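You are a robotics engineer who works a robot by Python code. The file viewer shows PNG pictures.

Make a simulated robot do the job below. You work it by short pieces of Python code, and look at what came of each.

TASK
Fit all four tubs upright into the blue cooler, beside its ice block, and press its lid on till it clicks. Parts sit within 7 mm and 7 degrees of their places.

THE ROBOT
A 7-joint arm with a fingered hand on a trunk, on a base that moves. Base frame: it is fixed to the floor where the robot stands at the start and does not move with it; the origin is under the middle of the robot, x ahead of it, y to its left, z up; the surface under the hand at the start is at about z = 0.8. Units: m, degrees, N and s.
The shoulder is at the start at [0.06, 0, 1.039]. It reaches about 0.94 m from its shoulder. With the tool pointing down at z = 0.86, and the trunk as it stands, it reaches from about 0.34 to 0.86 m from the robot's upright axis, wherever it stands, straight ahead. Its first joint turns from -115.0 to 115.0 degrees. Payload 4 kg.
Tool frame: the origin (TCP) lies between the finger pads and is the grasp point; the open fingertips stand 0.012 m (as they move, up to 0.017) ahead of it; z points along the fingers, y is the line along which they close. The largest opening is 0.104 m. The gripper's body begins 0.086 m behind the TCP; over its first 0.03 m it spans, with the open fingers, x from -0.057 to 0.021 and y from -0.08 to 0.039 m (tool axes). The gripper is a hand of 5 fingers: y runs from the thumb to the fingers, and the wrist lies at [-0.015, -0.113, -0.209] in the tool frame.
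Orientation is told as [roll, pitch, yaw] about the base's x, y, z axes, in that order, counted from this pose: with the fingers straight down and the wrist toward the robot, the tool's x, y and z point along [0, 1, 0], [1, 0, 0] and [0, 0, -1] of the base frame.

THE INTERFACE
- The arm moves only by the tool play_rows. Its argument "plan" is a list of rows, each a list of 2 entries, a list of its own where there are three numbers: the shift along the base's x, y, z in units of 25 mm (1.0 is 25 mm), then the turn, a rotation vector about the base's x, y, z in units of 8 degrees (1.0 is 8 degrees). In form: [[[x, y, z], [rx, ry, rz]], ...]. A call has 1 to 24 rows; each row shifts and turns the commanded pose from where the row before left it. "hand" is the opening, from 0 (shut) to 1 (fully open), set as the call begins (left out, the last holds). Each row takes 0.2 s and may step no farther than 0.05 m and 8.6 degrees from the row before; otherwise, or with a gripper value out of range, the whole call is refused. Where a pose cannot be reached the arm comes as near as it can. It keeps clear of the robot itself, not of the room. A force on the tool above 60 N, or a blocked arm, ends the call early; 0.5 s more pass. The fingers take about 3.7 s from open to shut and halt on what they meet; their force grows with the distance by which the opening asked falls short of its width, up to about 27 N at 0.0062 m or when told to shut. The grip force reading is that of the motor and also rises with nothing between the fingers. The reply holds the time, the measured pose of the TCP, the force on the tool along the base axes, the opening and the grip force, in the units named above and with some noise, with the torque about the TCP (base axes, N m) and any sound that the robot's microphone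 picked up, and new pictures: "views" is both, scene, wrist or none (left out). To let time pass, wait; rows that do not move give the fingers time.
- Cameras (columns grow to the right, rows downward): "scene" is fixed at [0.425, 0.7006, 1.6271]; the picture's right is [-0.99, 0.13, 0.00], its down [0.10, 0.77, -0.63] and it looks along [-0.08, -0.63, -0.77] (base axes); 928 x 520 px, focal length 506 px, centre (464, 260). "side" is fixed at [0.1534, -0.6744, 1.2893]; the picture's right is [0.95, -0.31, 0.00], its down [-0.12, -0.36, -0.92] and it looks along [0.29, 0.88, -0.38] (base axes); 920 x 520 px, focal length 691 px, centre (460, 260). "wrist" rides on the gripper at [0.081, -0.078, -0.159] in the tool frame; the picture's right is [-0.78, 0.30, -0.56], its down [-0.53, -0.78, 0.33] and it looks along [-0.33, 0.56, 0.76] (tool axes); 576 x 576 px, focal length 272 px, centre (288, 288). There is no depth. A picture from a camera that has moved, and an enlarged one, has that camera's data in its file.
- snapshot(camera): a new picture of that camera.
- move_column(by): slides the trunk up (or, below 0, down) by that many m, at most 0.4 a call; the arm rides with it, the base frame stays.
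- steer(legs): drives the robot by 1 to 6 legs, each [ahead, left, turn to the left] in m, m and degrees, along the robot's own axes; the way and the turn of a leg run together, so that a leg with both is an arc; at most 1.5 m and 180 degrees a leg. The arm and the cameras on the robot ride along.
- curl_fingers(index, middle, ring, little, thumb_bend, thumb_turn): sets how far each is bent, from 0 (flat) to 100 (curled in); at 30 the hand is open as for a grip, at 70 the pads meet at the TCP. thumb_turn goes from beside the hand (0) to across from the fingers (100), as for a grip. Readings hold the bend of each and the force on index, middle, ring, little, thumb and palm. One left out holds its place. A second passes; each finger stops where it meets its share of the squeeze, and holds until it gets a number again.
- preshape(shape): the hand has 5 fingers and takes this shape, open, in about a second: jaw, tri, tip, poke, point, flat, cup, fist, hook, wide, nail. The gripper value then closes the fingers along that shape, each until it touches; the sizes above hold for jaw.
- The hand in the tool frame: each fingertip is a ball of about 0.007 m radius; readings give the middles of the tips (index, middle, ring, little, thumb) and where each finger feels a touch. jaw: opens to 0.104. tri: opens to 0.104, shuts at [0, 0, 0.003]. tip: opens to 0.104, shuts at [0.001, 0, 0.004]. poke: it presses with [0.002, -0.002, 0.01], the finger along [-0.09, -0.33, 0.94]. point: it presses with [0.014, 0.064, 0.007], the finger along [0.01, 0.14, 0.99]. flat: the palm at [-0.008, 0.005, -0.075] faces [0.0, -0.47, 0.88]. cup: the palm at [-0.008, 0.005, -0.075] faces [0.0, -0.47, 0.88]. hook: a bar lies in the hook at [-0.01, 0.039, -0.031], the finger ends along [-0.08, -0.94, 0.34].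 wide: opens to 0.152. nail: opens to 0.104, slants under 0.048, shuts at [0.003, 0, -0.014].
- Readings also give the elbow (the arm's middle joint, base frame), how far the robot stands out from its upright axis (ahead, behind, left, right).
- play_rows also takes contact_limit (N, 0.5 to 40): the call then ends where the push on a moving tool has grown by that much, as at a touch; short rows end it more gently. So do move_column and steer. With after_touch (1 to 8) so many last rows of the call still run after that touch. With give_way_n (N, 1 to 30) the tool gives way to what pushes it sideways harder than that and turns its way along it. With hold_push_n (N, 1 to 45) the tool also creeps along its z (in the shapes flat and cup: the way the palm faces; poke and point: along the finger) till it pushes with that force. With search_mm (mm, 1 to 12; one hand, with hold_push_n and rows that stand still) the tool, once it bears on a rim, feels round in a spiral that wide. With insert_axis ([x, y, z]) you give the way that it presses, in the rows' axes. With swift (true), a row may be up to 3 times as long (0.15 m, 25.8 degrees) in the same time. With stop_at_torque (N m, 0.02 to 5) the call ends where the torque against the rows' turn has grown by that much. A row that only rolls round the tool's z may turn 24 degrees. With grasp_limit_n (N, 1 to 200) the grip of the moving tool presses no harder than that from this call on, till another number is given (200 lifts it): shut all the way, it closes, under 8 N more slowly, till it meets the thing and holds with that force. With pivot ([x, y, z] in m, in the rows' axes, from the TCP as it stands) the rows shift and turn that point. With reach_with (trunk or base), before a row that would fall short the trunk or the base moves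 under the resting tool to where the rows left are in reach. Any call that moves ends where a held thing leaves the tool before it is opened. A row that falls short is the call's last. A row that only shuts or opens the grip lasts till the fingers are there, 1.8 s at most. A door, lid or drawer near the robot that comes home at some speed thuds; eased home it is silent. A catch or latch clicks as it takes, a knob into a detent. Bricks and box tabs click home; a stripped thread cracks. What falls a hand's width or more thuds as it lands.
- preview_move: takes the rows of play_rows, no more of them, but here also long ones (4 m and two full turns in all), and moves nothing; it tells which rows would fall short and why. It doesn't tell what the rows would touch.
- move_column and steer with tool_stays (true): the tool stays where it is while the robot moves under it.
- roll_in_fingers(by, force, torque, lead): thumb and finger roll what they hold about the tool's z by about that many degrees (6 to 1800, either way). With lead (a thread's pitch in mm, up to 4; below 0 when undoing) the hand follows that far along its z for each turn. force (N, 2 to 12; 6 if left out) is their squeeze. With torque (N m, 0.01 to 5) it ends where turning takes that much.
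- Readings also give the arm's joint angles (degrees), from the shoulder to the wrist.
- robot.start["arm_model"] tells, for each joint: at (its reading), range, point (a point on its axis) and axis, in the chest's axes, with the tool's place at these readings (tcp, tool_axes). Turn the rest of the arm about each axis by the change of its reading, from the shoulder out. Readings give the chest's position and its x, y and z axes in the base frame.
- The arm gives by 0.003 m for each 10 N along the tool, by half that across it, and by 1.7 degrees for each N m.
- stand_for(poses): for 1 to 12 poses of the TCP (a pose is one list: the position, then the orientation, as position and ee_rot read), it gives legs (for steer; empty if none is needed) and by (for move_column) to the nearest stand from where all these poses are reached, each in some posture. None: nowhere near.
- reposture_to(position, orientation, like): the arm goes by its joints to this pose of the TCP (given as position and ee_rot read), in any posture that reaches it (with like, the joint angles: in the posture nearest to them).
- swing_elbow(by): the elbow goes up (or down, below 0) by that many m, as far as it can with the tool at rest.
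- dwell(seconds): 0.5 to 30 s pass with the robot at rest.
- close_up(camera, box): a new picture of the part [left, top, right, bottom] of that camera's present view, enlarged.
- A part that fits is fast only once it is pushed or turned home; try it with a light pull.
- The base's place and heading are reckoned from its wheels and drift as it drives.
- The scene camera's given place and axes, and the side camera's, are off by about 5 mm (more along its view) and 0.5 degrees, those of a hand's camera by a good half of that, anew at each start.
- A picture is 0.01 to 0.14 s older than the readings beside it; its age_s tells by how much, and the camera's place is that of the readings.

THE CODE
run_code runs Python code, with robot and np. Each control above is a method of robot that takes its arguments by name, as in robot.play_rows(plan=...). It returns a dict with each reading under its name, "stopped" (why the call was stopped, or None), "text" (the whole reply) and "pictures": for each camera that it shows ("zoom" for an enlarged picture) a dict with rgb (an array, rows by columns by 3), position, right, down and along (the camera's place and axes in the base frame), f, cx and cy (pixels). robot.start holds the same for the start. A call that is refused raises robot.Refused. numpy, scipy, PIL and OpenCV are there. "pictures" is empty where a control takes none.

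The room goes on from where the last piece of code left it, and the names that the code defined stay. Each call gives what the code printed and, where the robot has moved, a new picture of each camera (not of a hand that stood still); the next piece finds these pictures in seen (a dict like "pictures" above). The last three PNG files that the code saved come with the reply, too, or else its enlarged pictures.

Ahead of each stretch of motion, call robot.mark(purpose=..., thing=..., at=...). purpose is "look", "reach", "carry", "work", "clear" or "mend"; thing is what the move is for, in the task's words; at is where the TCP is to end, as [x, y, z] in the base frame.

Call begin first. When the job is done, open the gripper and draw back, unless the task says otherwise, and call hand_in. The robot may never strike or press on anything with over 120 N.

Request:
begin()

```text
The code runs in /workdir/runs/start0.
time_s: 0.0
position: [0.4965, -0.1953, 1.1335]
ee_rot: [0.0, 0.1, 0.0]
force: [-0.1, -0.3, 1.1]
ft_torque: [0.0, -0.02, 0.0]
opening: 0.1036
grip_force: 0.1
shape: jaw
bend: [30.0, 30.0, 30.0, 30.0, 30.0, 97.0]
finger forces: [0.0, 0.0, 0.1, 0.1, 0.0, 0.0]
fingertips: [[0.006, 0.058, 0.0035], [-0.0113, 0.0582, 0.0042], [-0.0285, 0.0589, -0.0001], [-0.0433, 0.0572, -0.0185], [-0.0003, -0.0592, 0.0013]]
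joint angles: [22.0, 6.2, -12.2, 91.1, 26.2, 53.6, -44.0]
elbow: [0.0936, -0.0152, 1.3858]
trunk travel left (down, up): [-0.619, 0.371]
robot x, y, heading: [0.0021, -0.0003, 0.3]
stands out: [0.573, 0.276, 0.276, 0.276]
chest position: [0.0, -0.0004, 1.0389]
chest axes: [[1.0, 0.0, -0.0009], [0.0, 1.0, -0.0001], [0.0009, 0.0001, 1.0]]
at 0 s; pictures: scene, wrist, side
```

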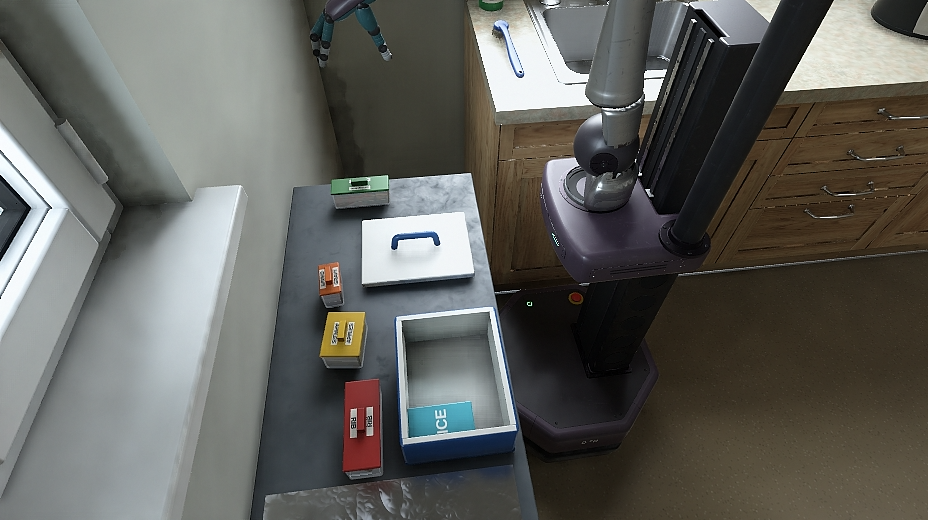

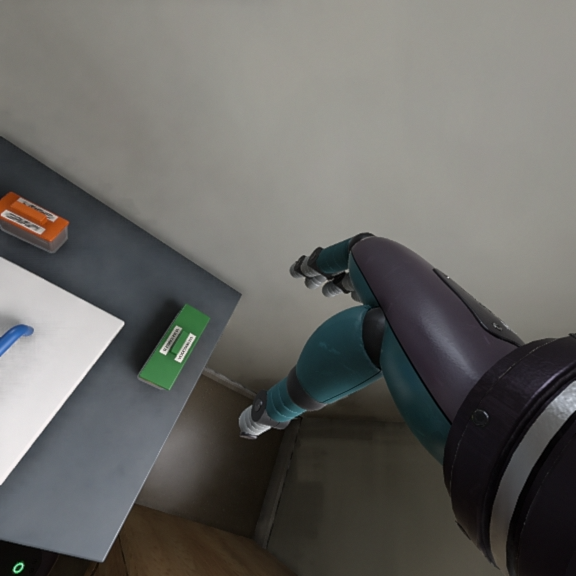

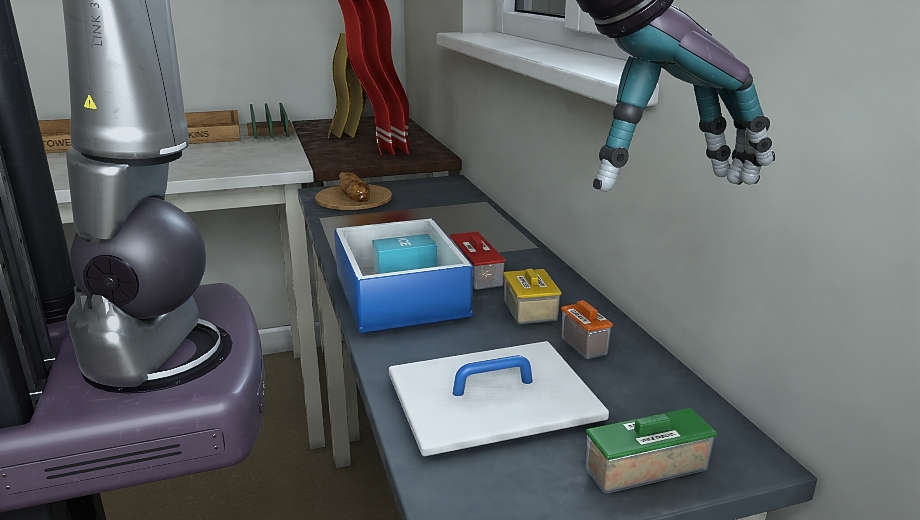

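```python
from PIL import Image
import json
print(robot.start.keys())
for k,p in robot.start['pictures'].items():
    print(k,{a:(np.round(b,4).tolist() if a!='rgb' else b.shape) for a,b in p.items() if not isinstance(b,str)})
print(robot.start['arm_model'])
Z={}
def cu(cam,box,name):
    r=robot.close_up(camera=cam,box=box)
    p=r['pictures']['zoom']; Z[name]=p
    Image.fromarray(p['rgb']).save(name+'.png')
    print(name,p['rgb'].shape,p['f'],p['cx'],p['cy'])
    return p
cu('scene',[380,295,540,475],'sc_cooler')
cu('scene',[300,250,400,380],'sc_tubs')
cu('side',[320,200,520,345],'sd_cooler')
```

```text
dict_keys(['stopped', 'text', 'time_s', 'position', 'ee_rot', 'force', 'ft_torque', 'opening', 'grip_force', 'shape', 'bend', 'finger forces', 'fingertips', 'joint angles', 'elbow', 'trunk travel left (down, up)', 'robot x, y, heading', 'stands out', 'chest position', 'chest axes', 'pictures', 'arm_model'])
scene {'position': [0.425, 0.7006, 1.6271], 'right': [-0.9913, 0.1317, 0.0], 'down': [0.1019, 0.7668, -0.6338], 'along': [-0.0835, -0.6283, -0.7735], 'f': 505.8, 'cx': 464.0, 'cy': 260.0, 'age_s': 0.034, 'rgb': (520, 928, 3)}
wrist {'position': [0.4171, -0.1133, 1.2925], 'right': [0.2965, -0.7757, 0.5571], 'down': [-0.7764, -0.5354, -0.3324], 'along': [0.5562, -0.334, -0.7609], 'f': 272.5, 'cx': 288.0, 'cy': 288.0, 'age_s': 0.021, 'rgb': (576, 576, 3)}
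side {'position': [0.1534, -0.6744, 1.2893], 'right': [0.9491, -0.3148, 0.0], 'down': [-0.121, -0.3648, -0.9232], 'along': [0.2907, 0.8762, -0.3843], 'f': 691.1, 'cx': 460.0, 'cy': 260.0, 'age_s': 0.037, 'rgb': (520, 920, 3)}
{'at': [22.03, 6.22, -12.19, 91.12, 26.24, 53.6, -44.01], 'range': [[-112.0, 112.0], [-18.0, 155.0], [-147.0, 147.0], [2.0, 152.0], [-164.0, 164.0], [-115.0, 115.0], [-172.0, 172.0]], 'point': [[0.0592, -0.0001, -0.0998], [0.0591, -0.0002, 0.0002], [0.0695, -0.0044, 0.1046], [0.0939, -0.0144, 0.3481], [0.1857, -0.0771, 0.3342], [0.3808, -0.2102, 0.3045], [0.423, -0.2102, 0.2486]], 'axis': [[0.0009, 0.0001, -1.0], [0.375, 0.927, 0.0005], [0.0996, -0.0408, 0.9942], [0.5612, 0.8274, -0.0223], [0.8195, -0.5593, -0.1248], [0.5545, 0.7192, 0.4186], [0.6025, 0.0, -0.7981]], 'slides': [False, False, False, False, False, False, False], 'tcp': [0.4944, -0.1952, 0.0953], 'tool_axes': [[0.0001, 1.0, 0.0001], [1.0, -0.0001, 0.0009], [0.0009, 0.0001, -1.0]]}
sc_cooler (520, 928, 3) 1461.3 475.6 -101.1
sc_tubs (520, 928, 3) 2023.3 920.0 40.0
sd_cooler (520, 920, 3) 2478.3 603.4 215.2
at 0 s; pictures: sc_cooler.png, sc_tubs.png, sd_cooler.png
```

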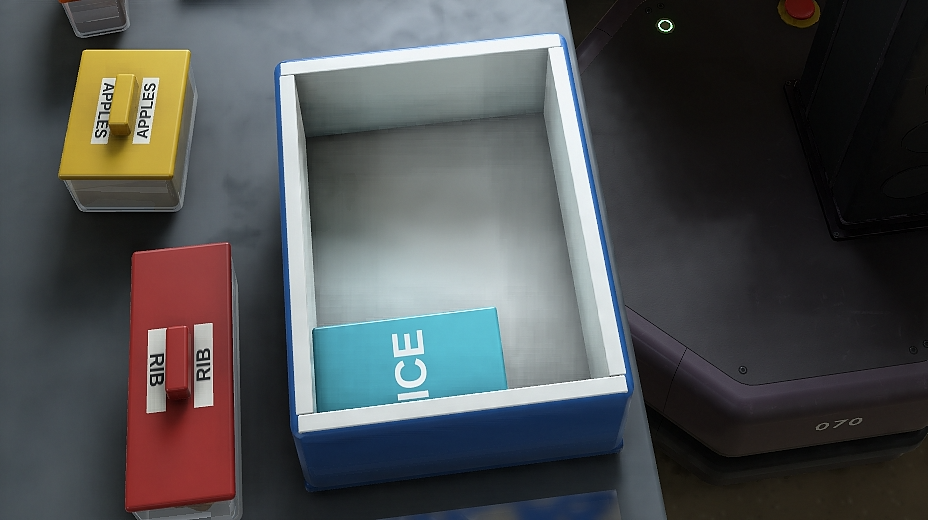

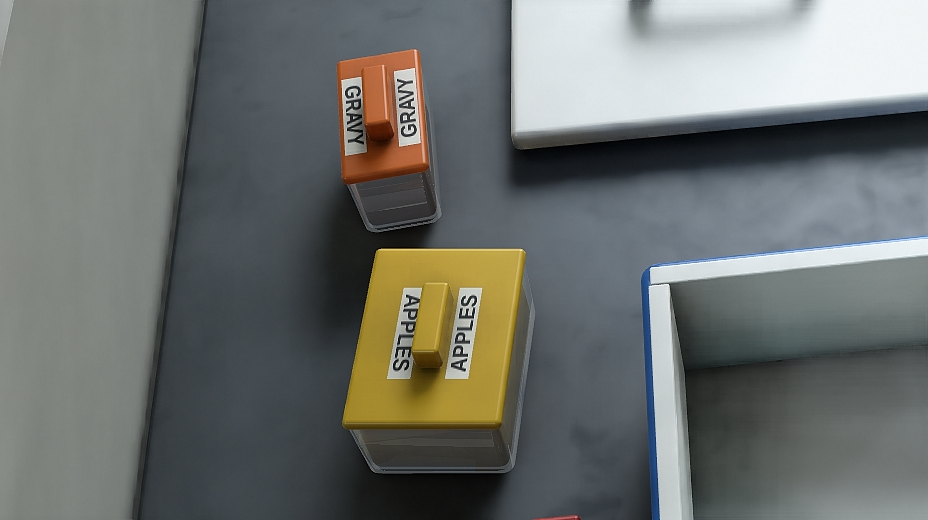

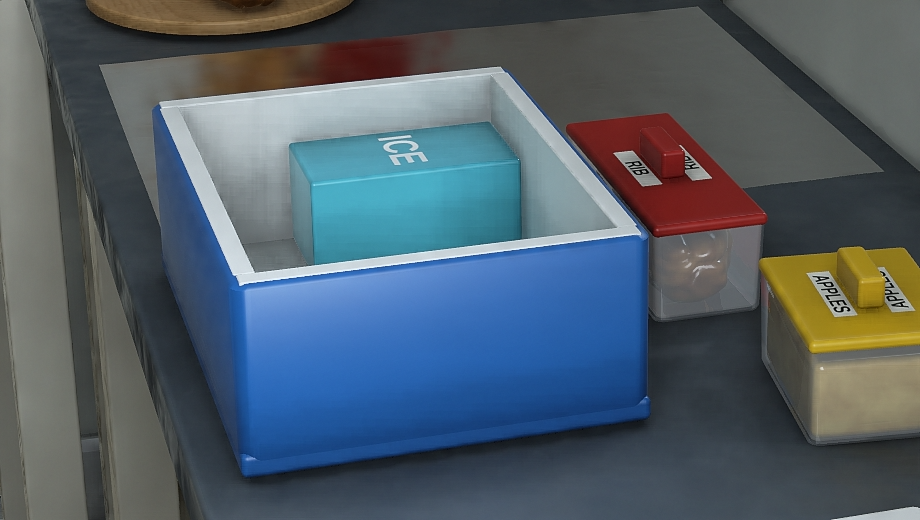

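```python
cu('scene',[320,165,490,295],'sc_lid')
cu('side',[380,325,730,505],'sd_lid')
cu('side',[440,220,630,365],'sd_tubs')
```

```text
sc_lid (520, 928, 3) 2023.3 700.0 380.0
sd_lid (520, 920, 3) 1816.5 210.3 -147.4
sd_tubs (520, 920, 3) 2478.3 191.0 143.4
at 0 s; pictures: sc_lid.png, sd_lid.png, sd_tubs.png
```

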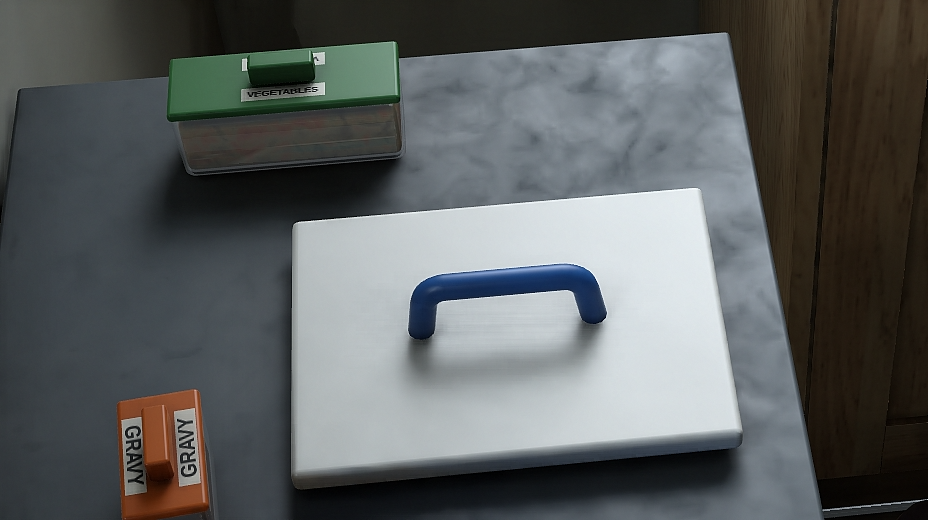

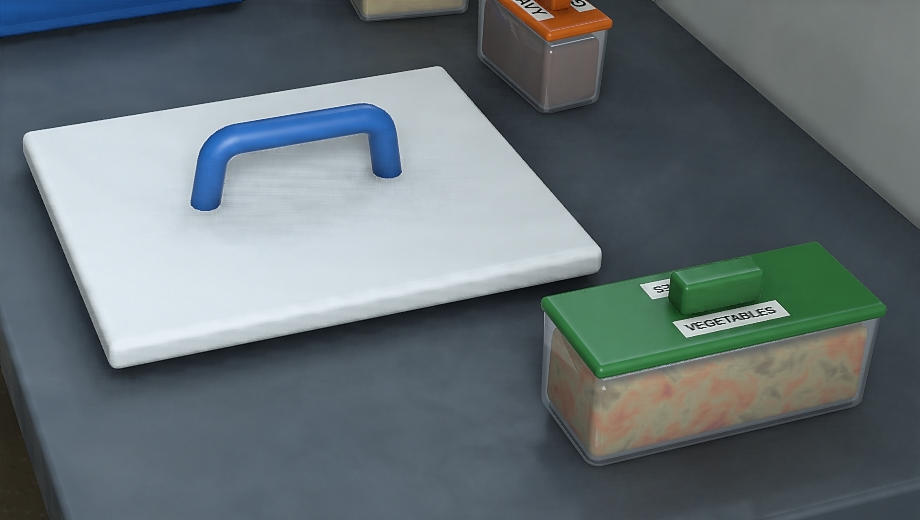

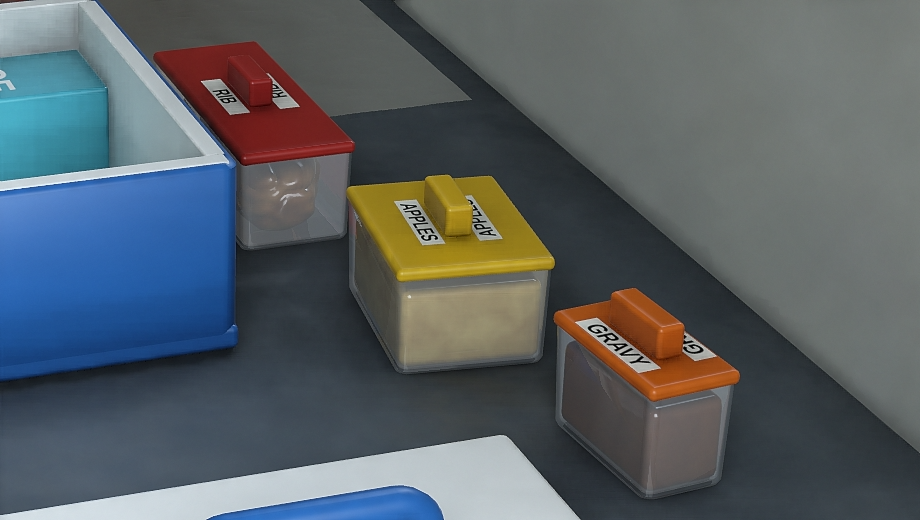

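```python
cu('scene',[290,150,445,237],'sc_green')
cu('side',[570,400,735,500],'sd_green')
cu('scene',[300,372,440,484],'sc_red')
```

```text
sc_green (520, 928, 3) 3023.3 1040.8 657.5
sd_green (520, 920, 3) 3593.6 -541.0 -728.0
sc_red (520, 928, 3) 2348.4 900.4 -520.0
at 0 s; pictures: sc_green.png, sd_green.png, sc_red.png
```

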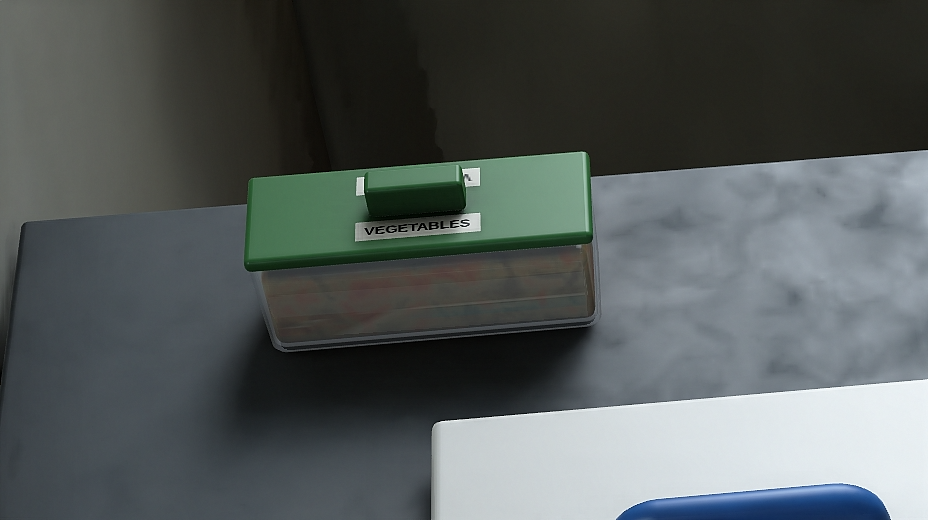

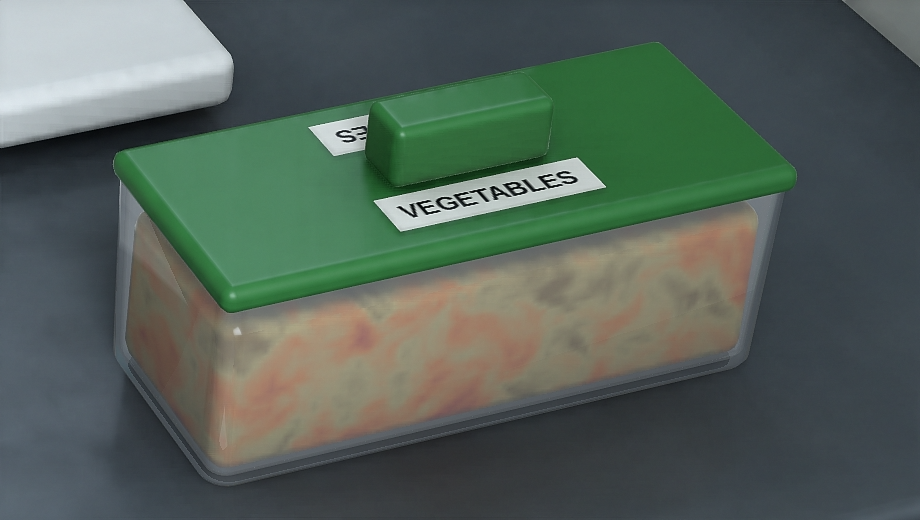

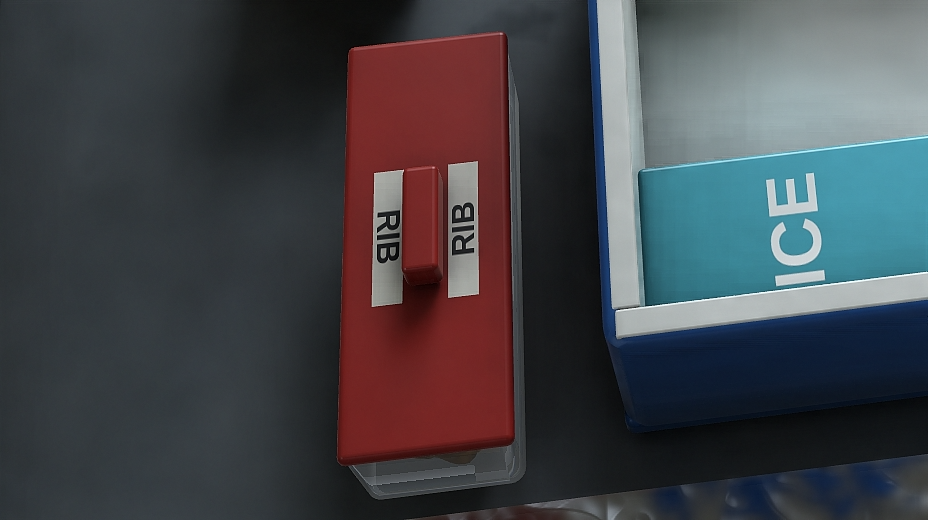

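```python
cu('wrist',[120,295,225,400],'w_green')
cu('wrist',[0,170,100,270],'w_or')
cu('wrist',[0,240,250,490],'w_lid')
```

```text
w_green (576, 576, 3) 1494.9 921.6 -38.4
w_or (576, 576, 3) 1569.6 1658.9 679.7
w_lid (576, 576, 3) 627.8 663.6 110.6
at 0 s; pictures: w_green.png, w_or.png, w_lid.png
```

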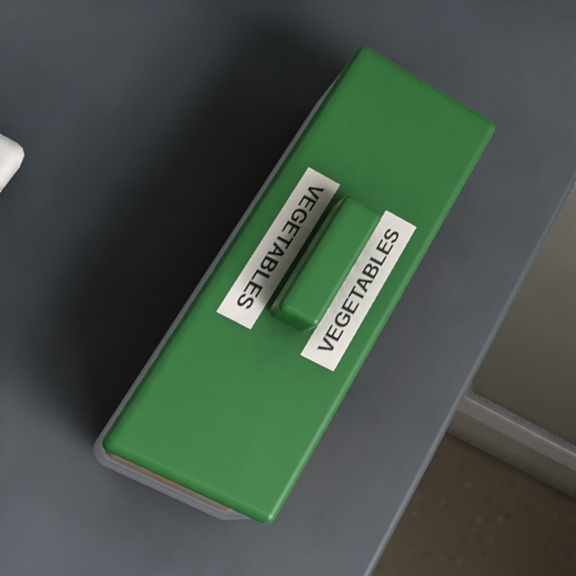

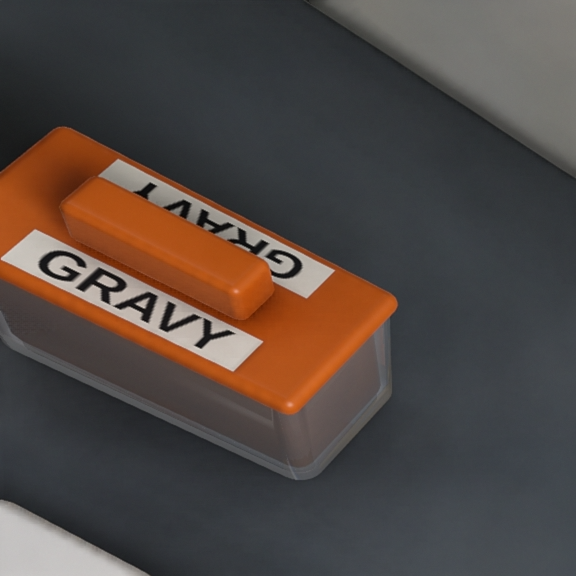

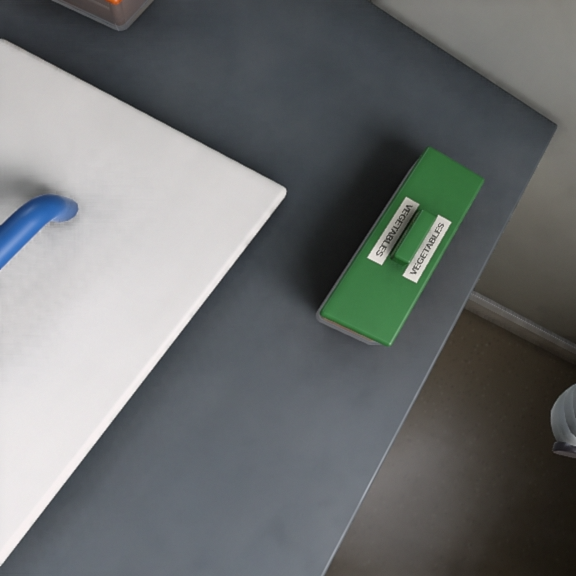

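```python
cu('scene',[372,295,527,382],'sc_c1')
cu('scene',[380,385,535,472],'sc_c2')
cu('side',[325,208,480,296],'sd_c1')
```

```text
sc_c1 (520, 928, 3) 3023.3 550.7 -209.2
sc_c2 (520, 928, 3) 3023.3 502.9 -747.1
sd_c1 (520, 920, 3) 4083.6 799.8 307.3
at 0 s; pictures: sc_c1.png, sc_c2.png, sd_c1.png
```

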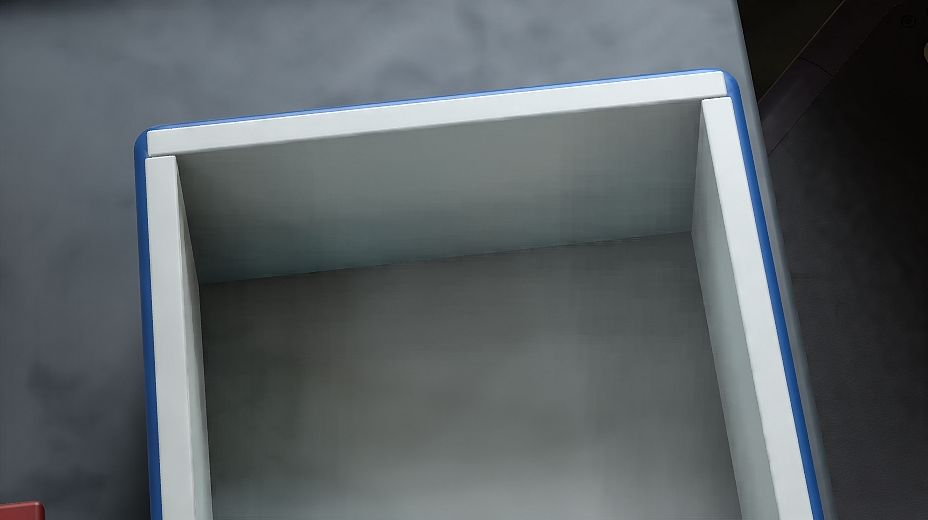

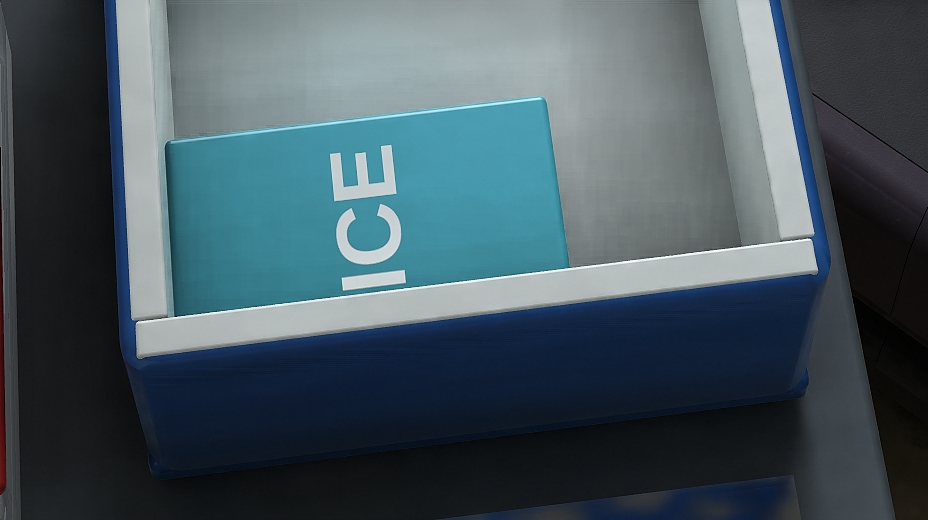

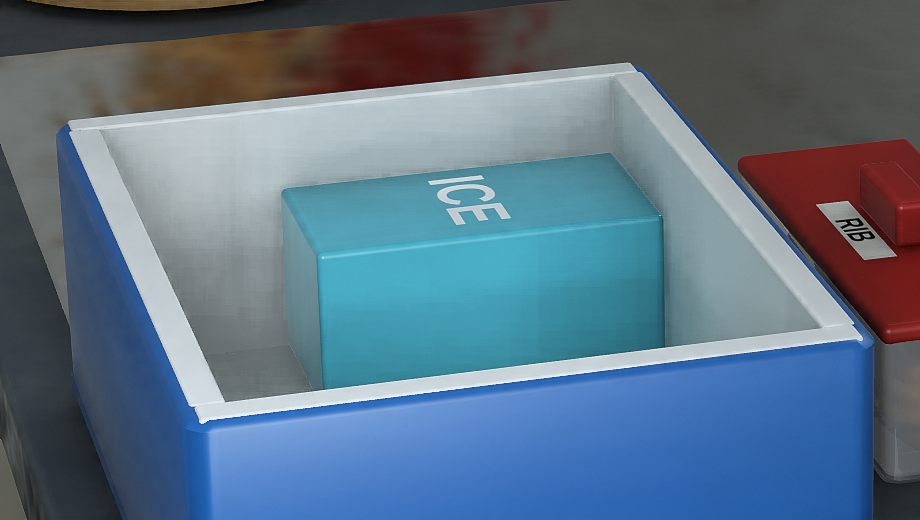

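```python
cu('side',[420,220,574,307],'sd_red')
cu('side',[480,262,634,349],'sd_yo')
cu('scene',[270,295,425,382],'sc_y')
```

```text
sd_red (520, 920, 3) 4128.5 239.0 239.1
sd_yo (520, 920, 3) 4128.5 -119.5 -11.8
sc_y (520, 928, 3) 3023.3 1160.3 -209.2
at 0 s; pictures: sd_red.png, sd_yo.png, sc_y.png
```

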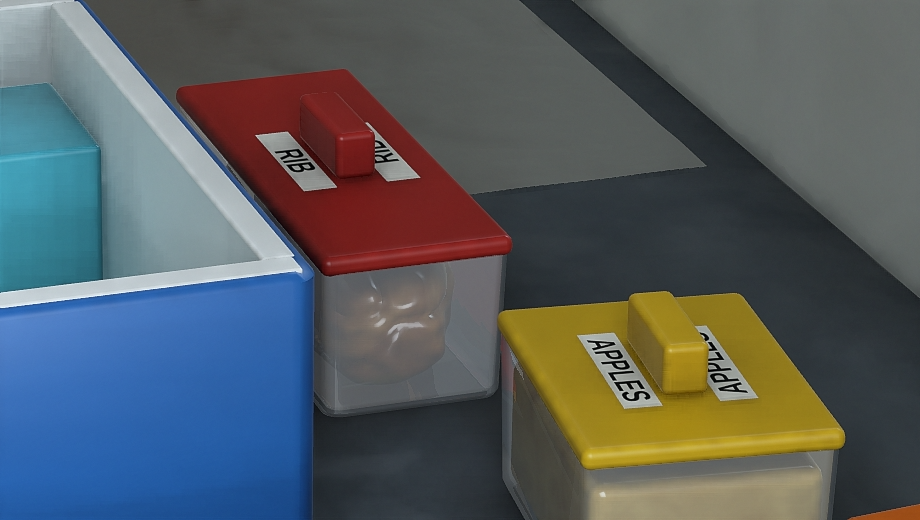

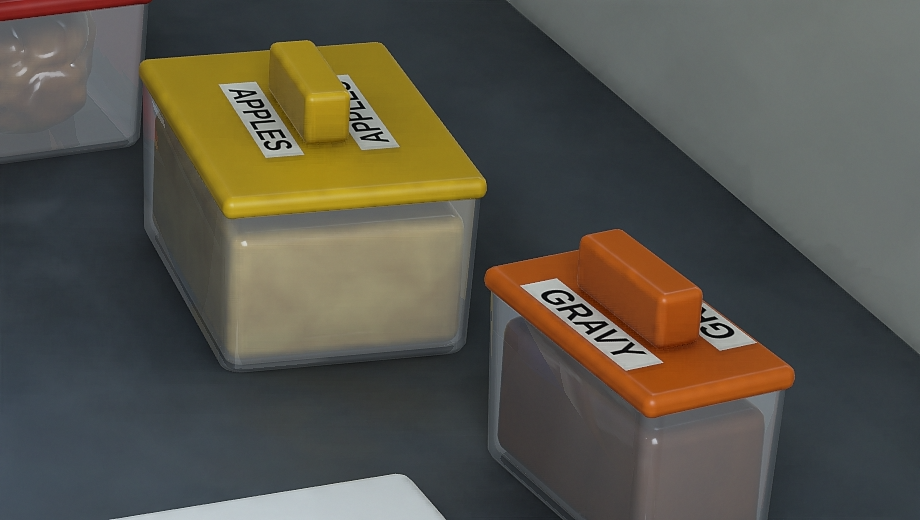

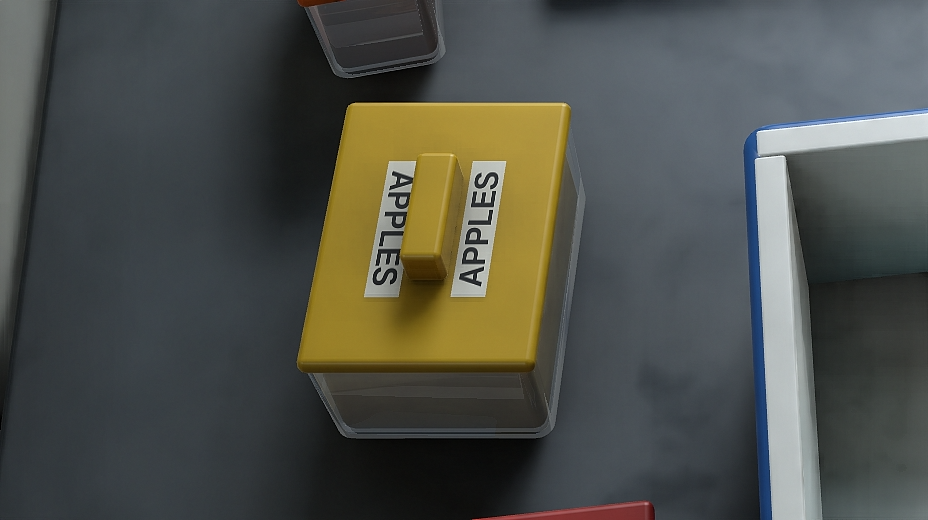

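```python
cu('scene',[270,235,425,322],'sc_o')
cu('side',[380,330,620,465],'sd_lid2')
cu('scene',[340,205,495,292],'sc_lid2')
```

```text
sc_o (520, 928, 3) 3023.3 1160.3 149.4
sd_lid2 (520, 920, 3) 2649.1 306.7 -267.1
sc_lid2 (520, 928, 3) 3023.3 741.9 328.7
at 0 s; pictures: sc_o.png, sd_lid2.png, sc_lid2.png
```

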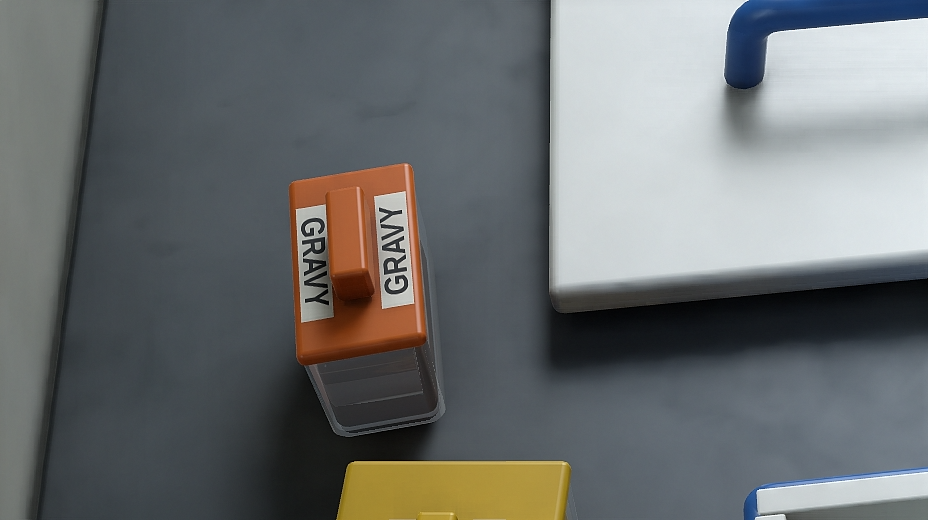

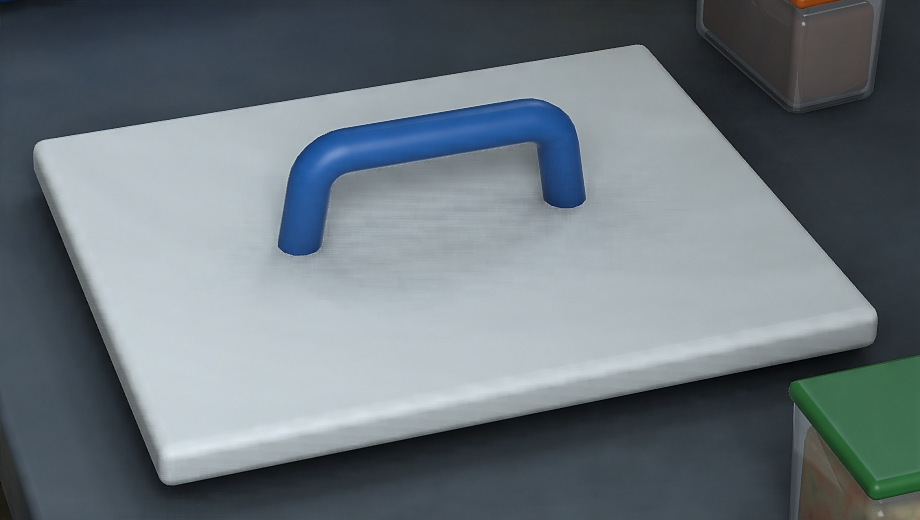

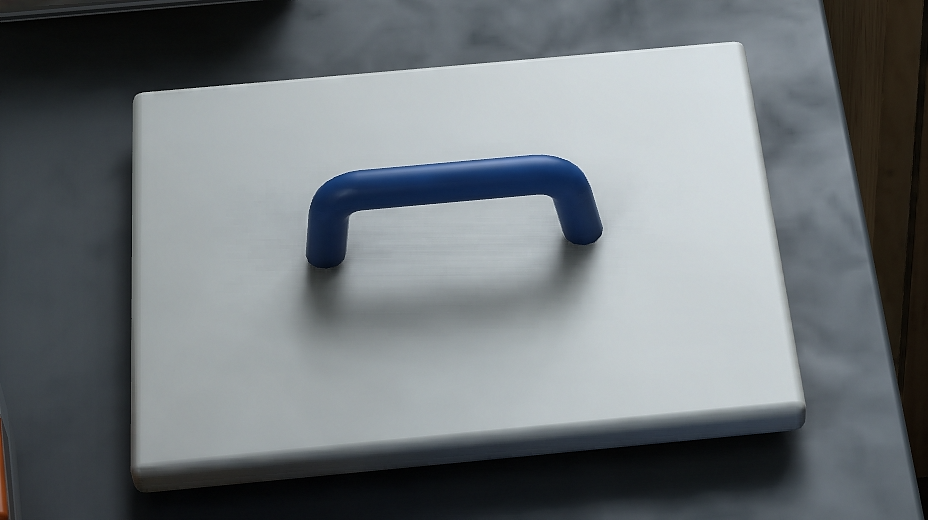

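```python
cu('side',[580,100,790,210],'sd_hand')
cu('scene',[275,0,430,87],'sc_hand')
cu('wrist',[200,220,430,450],'w_hand')
```

```text
sd_hand (520, 920, 3) 3027.5 -525.7 720.0
sc_hand (520, 928, 3) 3023.3 1130.4 1554.0
w_hand (576, 576, 3) 682.4 220.4 170.3
at 0 s; pictures: sd_hand.png, sc_hand.png, w_hand.png
```

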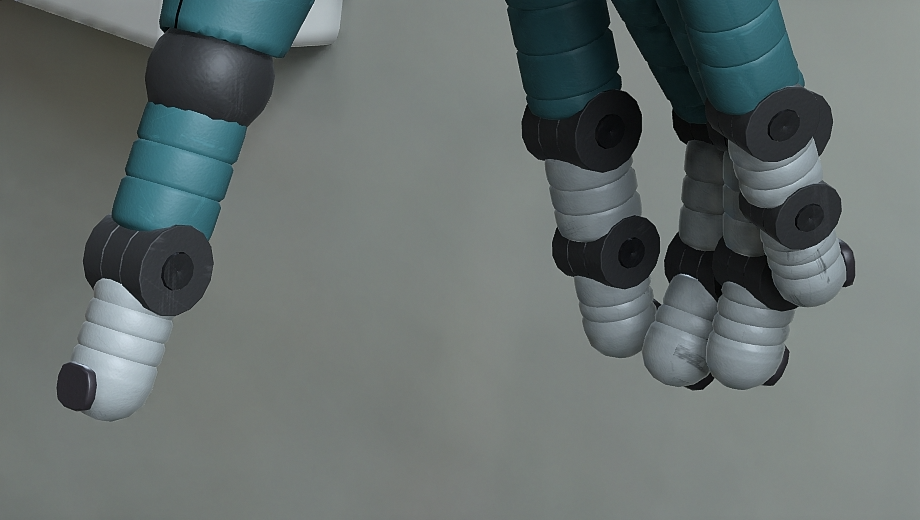

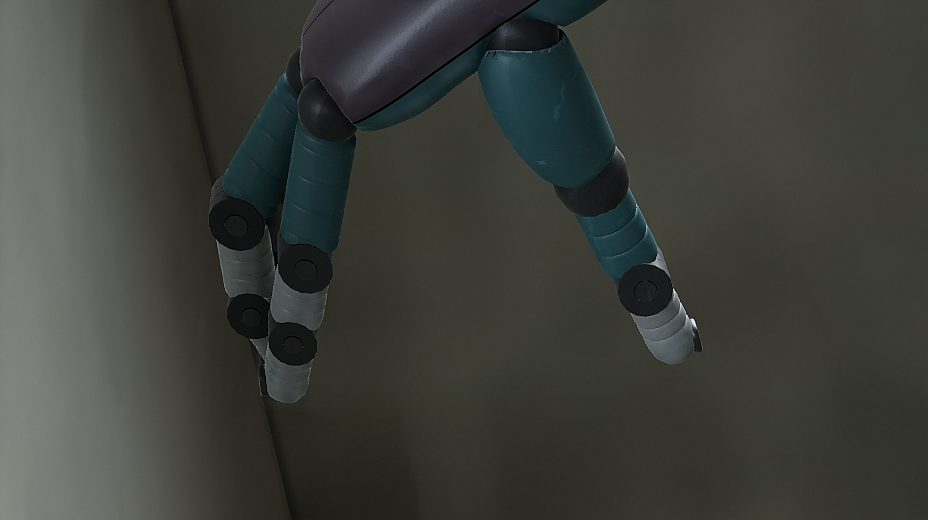

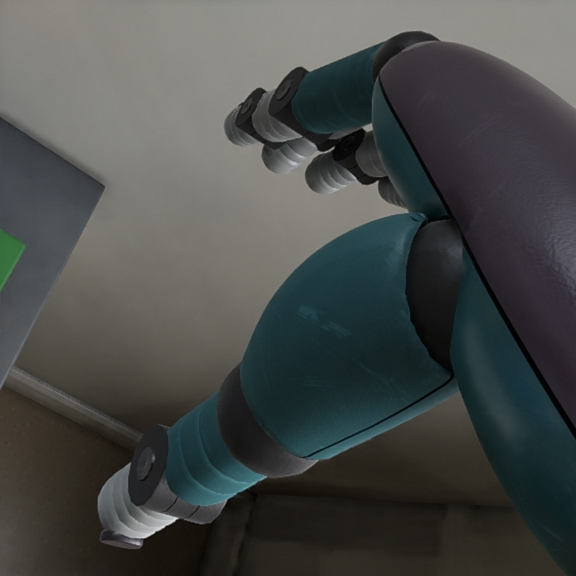

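```python
from scipy.spatial.transform import Rotation as Rot
from scipy.optimize import least_squares
import cv2
R0=np.array([[0,1,0],[1,0,0],[0,0,-1]],float).T
def toolR(e): return Rot.from_euler('xyz',e,degrees=True).as_matrix()@R0
def camname(n): return 'scene' if n.startswith('sc') else 'side' if n.startswith('sd') else 'wrist'
def camRT(p,corr=None):
    Rm=np.array([p['right'],p['down'],p['along']],float)
    U,_,V=np.linalg.svd(Rm); Rm=U@V
    c=np.array(p['position'],float)
    if corr is not None:
        c=c+Rm.T@corr[:3]
        Rm=Rot.from_rotvec(corr[3:]).as_matrix()@Rm
    return Rm,c
CORR={'scene':np.zeros(6),'side':np.zeros(6),'wrist':np.zeros(6)}
def proj(n,X,C=None):
    C=C or CORR; p=Z[n]; Rm,c=camRT(p,C[camname(n)])
    q=(np.asarray(X,float)-c)@Rm.T
    return np.stack([p['cx']+p['f']*q[...,0]/q[...,2],p['cy']+p['f']*q[...,1]/q[...,2]],-1)
def ray(n,uv,C=None):
    C=C or CORR; p=Z[n]; Rm,c=camRT(p,C[camname(n)])
    d=Rm.T@np.array([(uv[0]-p['cx'])/p['f'],(uv[1]-p['cy'])/p['f'],1]); return c,d/np.linalg.norm(d)
def onz(n,uv,z):
    c,d=ray(n,uv); return c+d*(z-c[2])/d[2]
def tri(obs):
    A=np.zeros((3,3));b=np.zeros(3)
    for n,uv in obs:
        c,d=ray(n,uv);M=np.eye(3)-np.outer(d,d);A+=M;b+=M@c
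    X=np.linalg.solve(A,b)
    e=[np.linalg.norm(np.cross(X-ray(n,uv)[0],ray(n,uv)[1])) for n,uv in obs]
    return X,e
s=robot.start
tips0=np.array(s['position'])+np.array(s['fingertips'])@toolR(s['ee_rot']).T
for n in ['sd_hand','sc_hand','w_hand']: print(n,proj(n,tips0).round(0).tolist())
PTS={
 'gA1':[('sd_green',(374,201)),('w_green',(301,354)),('sc_green',(480,186))],
 'gA2':[('sd_green',(581,158)),('w_green',(386,210)),('sc_green',(357,195))],
 'gA3':[('sd_green',(606,187)),('w_green',(416,226)),('sc_green',(357,177))],
 'gA4':[('sd_green',(401,231)),('w_green',(333,371)),('sc_green',(480,167))],
 'gB1':[('sd_green',(308,127)),('w_green',(217,312)),('sc_green',(481,231))],
 'gB2':[('sd_green',(333,156)),('w_green',(250,329)),('sc_green',(480,213))],
 'gB3':[('w_green',(309,167)),('sc_green',(355,241))],
 'oA1':[('sd_yo',(520,285)),('sc_o',(414,303)),('w_or',(1,258))],
 'oA2':[('sd_yo',(556,278)),('sc_o',(382,309)),('w_or',(35,229))],
 'oA3':[('sd_yo',(663,363)),('sc_o',(374,197)),('w_or',(263,341))],
 'oA4':[('sd_yo',(626,371)),('sc_o',(406,191)),('w_or',(233,372))],
 'oB1':[('sd_yo',(756,343)),('sc_o',(296,209)),('w_or',(335,270))],
 'oB2':[('sd_yo',(720,350)),('w_or',(307,298))],
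 'oB3':[('sc_o',(301,323)),('w_or',(118,159))],
 'yA1':[('sd_yo',(219,84)),('sc_y',(485,297))],
 'yA2':[('sd_yo',(256,82)),('sc_y',(451,297))],
 'yA3':[('sd_yo',(304,155)),('sc_y',(472,161))],
 'yA4':[('sd_yo',(266,158)),('sc_y',(506,161))],
 'yB1':[('sd_yo',(400,147)),('sc_y',(389,161))],
 'rA1':[('sd_red',(255,135)),('sc_red',(479,294))],
 'rA2':[('sd_red',(288,132)),('sc_red',(448,298))],
 'rA3':[('sd_red',(337,187)),('sc_red',(448,164))],
 'rA4':[('sd_red',(304,191)),('sc_red',(478,161))],
 'rB1':[('sd_red',(420,178)),('sc_red',(374,173))],
 'c_pm':[('sd_c1',(822,327)),('sc_c1',(175,155))],
 'c_mm':[('sd_c1',(224,402)),('sc_c1',(702,99))],
 'c_mp':[('sd_c1',(101,128)),('sc_c2',(780,240))],
 'c_pp':[('sd_c1',(615,74)),('sc_c2',(166,318))],
 'iE1':[('sd_c1',(457,226)),('sc_c2',(392,144))],
 'iE2':[('sd_c1',(511,218)),('sc_c2',(329,153))],
 'iI1':[('sd_c1',(431,185)),('sc_c2',(405,269))],
 'iI2':[('sd_c1',(485,179)),('sc_c2',(342,278))],
 'tab':[('sc_green',(22,222)),('w_hand',(105,186))],
}
for k,o in PTS.items():
    X,e=tri(o); print(k,X.round(4),(np.array(e)*1000).round(1))
```

```text
sd_hand [[619.0, 327.0], [677.0, 352.0], [744.0, 354.0], [808.0, 277.0], [113.0, 375.0]]
sc_hand [[335.0, 407.0], [336.0, 380.0], [333.0, 338.0], [328.0, 258.0], [714.0, 363.0]]
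w_hand [[248.0, 134.0], [286.0, 163.0], [331.0, 184.0], [401.0, 194.0], [138.0, 517.0]]
gA1 [ 0.5135 -0.1782  0.852 ] [6.6 3.8 9.8]
gA2 [ 0.5597 -0.179   0.8519] [6.  4.2 9.7]
gA3 [ 0.5595 -0.1887  0.852 ] [ 6.5  4.  10.1]
gA4 [ 0.5132 -0.1883  0.8523] [ 6.6  4.  10. ]
gB1 [ 0.5135 -0.1533  0.8522] [6.6 3.6 9.6]
gB2 [ 0.5135 -0.1631  0.8521] [6.7 3.8 9.9]
gB3 [ 0.5612 -0.1518  0.8586] [6.4 6.4]
oA1 [0.5773 0.1064 0.8518] [5.8 8.  2.2]
oA2 [0.5872 0.1074 0.8516] [5.8 8.1 2.3]
oA3 [0.591  0.0616 0.8515] [5.9 8.4 2.6]
oA4 [0.5808 0.0605 0.8517] [5.7 8.3 2.6]
oB1 [0.6159 0.0636 0.8516] [5.9 8.5 2.6]
oB2 [0.6032 0.0649 0.8484] [1.4 1.4]
oB3 [0.6146 0.1088 0.8534] [5.4 5.4]
yA1 [0.5555 0.2366 0.8515] [6.3 6.3]
yA2 [0.5654 0.2353 0.8513] [6.3 6.3]
yA3 [0.5594 0.1894 0.8514] [6.7 6.7]
yA4 [0.5494 0.1906 0.8514] [6.6 6.6]
yB1 [0.5844 0.1863 0.8515] [6.6 6.6]
rA1 [0.5208 0.4007 0.851 ] [5.7 5.7]
rA2 [0.5311 0.4006 0.8508] [5.7 5.7]
rA3 [0.5302 0.3542 0.8512] [6. 6.]
rA4 [0.5201 0.3543 0.8511] [5.8 5.8]
rB1 [0.5555 0.3541 0.851 ] [6. 6.]
c_pm [0.4639 0.2238 0.8898] [6.4 6.4]
c_mm [0.3111 0.2232 0.8894] [6. 6.]
c_mp [0.3138 0.4258 0.8888] [5. 5.]
c_pp [0.4663 0.4261 0.8892] [5.3 5.3]
iE1 [0.4061 0.379  0.8656] [5.5 5.5]
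iE2 [0.4224 0.3796 0.8659] [5.8 5.8]
iI1 [0.4065 0.4125 0.8658] [5.4 5.4]
iI2 [0.4227 0.4128 0.8657] [5.4 5.4]
tab [ 0.7017 -0.2375  0.8046] [7.6 7.6]
at 0 s; pictures: none, as the robot has not moved
```

```python
KNOWN=[('sd_hand',(112,380),tips0[4]),('sd_hand',(616,323),tips0[0]),('sd_hand',(677,352),tips0[1]),('sd_hand',(743,352),tips0[2]),('sd_hand',(808,273),tips0[3]),
('sc_hand',(673,340),tips0[4]),('sc_hand',(287,382),tips0[0]),
('w_hand',(241,130),tips0[0]),('w_hand',(279,156),tips0[1]),('w_hand',(323,176),tips0[2]),('w_hand',(127,509),tips0[4])]
LEVEL=[[k for k in PTS if k[0] in 'goyr'],[k for k in PTS if k.startswith('c_')],[k for k in PTS if k[0]=='i']]
def BA(verbose=True):
    global CORR,P3
    names=list(PTS)
    x0=np.concatenate([CORR['scene'],CORR['side'],CORR['wrist']]+[tri(PTS[k])[0] for k in names])
    def res(x):
        C={'scene':x[:6],'side':x[6:12],'wrist':x[12:18]}
        P=dict(zip(names,x[18:].reshape(-1,3)))
        r=[]
        for k,f in (('scene',1),('side',1),('wrist',.6)):
            r+=list(C[k][:3]/(f*np.array([.004,.004,.007])))+list(C[k][3:]/(f*np.radians(.4)))
        for k in names:
            for n,uv in PTS[k]:
                d=np.linalg.norm(P[k]-Z[n]['position'])
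                sg=0.0006 if camname(n)=='wrist' else 0.0003
                r+=list((proj(n,P[k],C)-uv)*d/Z[n]['f']/sg)
        for n,uv,X in KNOWN:
            d=np.linalg.norm(X-Z[n]['position'])
            r+=list((proj(n,X,C)-uv)*d/Z[n]['f']/0.0008)
        for L in LEVEL:
            z=np.array([P[k][2] for k in L]); r+=list((z-z.mean())/0.0003)
        return np.array(r)
    o=least_squares(res,x0,x_scale=0.001,loss='soft_l1')
    x=o.x;CORR={'scene':x[:6],'side':x[6:12],'wrist':x[12:18]}
    P3=dict(zip(names,x[18:].reshape(-1,3)))
    cov=np.linalg.inv(o.jac.T@o.jac); sd=np.sqrt(np.diag(cov))[18:].reshape(-1,3)
    for k in CORR: print(k,(CORR[k][:3]*1000).round(1),np.degrees(CORR[k][3:]).round(2))
    print('cost',o.cost,len(o.fun))
    if verbose:
        for i,k in enumerate(names): print(k,P3[k].round(4),(np.array(tri(PTS[k])[1])*1000).round(1),(sd[i]*1000).round(1))
        for n,uv,X in KNOWN: print(n,(proj(n,X)-uv).round(1))
BA()
```

```text
scene [ 1.5 -0.4  7.2] [ 0.28 -0.51 -0.22]
side [ 0.6 -0.3  4.4] [-0.   -0.11 -0.03]
wrist [ 2.8  1.2 -2.2] [0.2  0.11 0.04]
cost 13.004032899542077 226
gA1 [ 0.5084 -0.1782  0.8502] [0.  0.1 0.1] [0.7 0.7 1.4]
gA2 [ 0.5545 -0.1793  0.8503] [0.4 0.2 0.4] [0.7 0.7 1.4]
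gA3 [ 0.5541 -0.189   0.8504] [0.2 0.3 0.2] [0.7 0.7 1.4]
gA4 [ 0.5081 -0.1883  0.8504] [0.1 0.1 0.1] [0.7 0.7 1.4]
gB1 [ 0.5087 -0.1532  0.8503] [0.1 0.1 0.1] [0.7 0.8 1.4]
gB2 [ 0.5086 -0.163   0.8502] [0.1 0.1 0.2] [0.7 0.7 1.4]
gB3 [ 0.5548 -0.154   0.8503] [0. 0.] [0.7 0.8 1.4]
oA1 [0.5734 0.1064 0.8504] [0.  0.  0.1] [1.1 1.7 1.4]
oA2 [0.5833 0.1073 0.8503] [0. 0. 0.] [1.1 1.7 1.4]
oA3 [0.5868 0.0614 0.8501] [0.1 0.  0. ] [1.  1.5 1.4]
oA4 [0.5767 0.0604 0.8502] [0.2 0.1 0.1] [1.  1.5 1.4]
oB1 [0.6116 0.0631 0.8503] [0.1 0.  0.1] [1.  1.5 1.4]
oB2 [0.6018 0.0624 0.8503] [0. 0.] [1.1 1.5 1.4]
oB3 [0.6083 0.1092 0.8502] [0.1 0.1] [1.1 1.7 1.4]
yA1 [0.5515 0.2366 0.8503] [0.1 0.1] [1.4 2.2 1.4]
yA2 [0.5613 0.2351 0.8502] [0.1 0.1] [1.4 2.2 1.4]
yA3 [0.5551 0.1896 0.8502] [0.1 0.1] [1.3 2.  1.4]
yA4 [0.5451 0.1909 0.8502] [0. 0.] [1.3 2.  1.4]
yB1 [0.5797 0.1861 0.8503] [0. 0.] [1.3 2.  1.4]
rA1 [0.5179 0.4002 0.8503] [0. 0.] [1.7 2.9 1.4]
rA2 [0.5281 0.4    0.8502] [0. 0.] [1.7 2.9 1.4]
rA3 [0.527  0.3539 0.8504] [0.1 0.1] [1.6 2.7 1.4]
rA4 [0.517  0.3541 0.8503] [0. 0.] [1.6 2.7 1.4]
rB1 [0.5521 0.3535 0.8502] [0.1 0.1] [1.6 2.7 1.4]
c_pm [0.4605 0.225  0.8887] [0.2 0.2] [1.4 2.1 1.2]
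c_mm [0.3089 0.2268 0.8886] [0.1 0.1] [1.7 2.2 1.3]
c_mp [0.3125 0.4277 0.8887] [0.1 0.1] [2.1 3.  1.3]
c_pp [0.464  0.426  0.8887] [0.1 0.1] [1.8 3.  1.3]
iE1 [0.4039 0.3802 0.8652] [0.1 0.1] [1.8 2.8 1.4]
iE2 [0.4201 0.3805 0.8654] [0.2 0.2] [1.8 2.8 1.4]
iI1 [0.4045 0.4134 0.8654] [0.1 0.1] [1.9 2.9 1.4]
iI2 [0.4206 0.4134 0.8653] [0.1 0.1] [1.9 2.9 1.4]
tab [ 0.6939 -0.239   0.7993] [0.1 0.1] [1.1 1.3 2.1]
sd_hand [-3.2 -5.9]
sd_hand [1.5 2.2]
sd_hand [-1.1 -0.9]
sd_hand [0.5 0.2]
sd_hand [0.3 2.4]
sc_hand [-0.5 -2.3]
sc_hand [1.4 0.5]
w_hand [-0.5 -1.3]
w_hand [-0.9  1. ]
w_hand [0.3 2. ]
w_hand [ 1.4 -4.6]
at 0 s; pictures: none, as the robot has not moved
```

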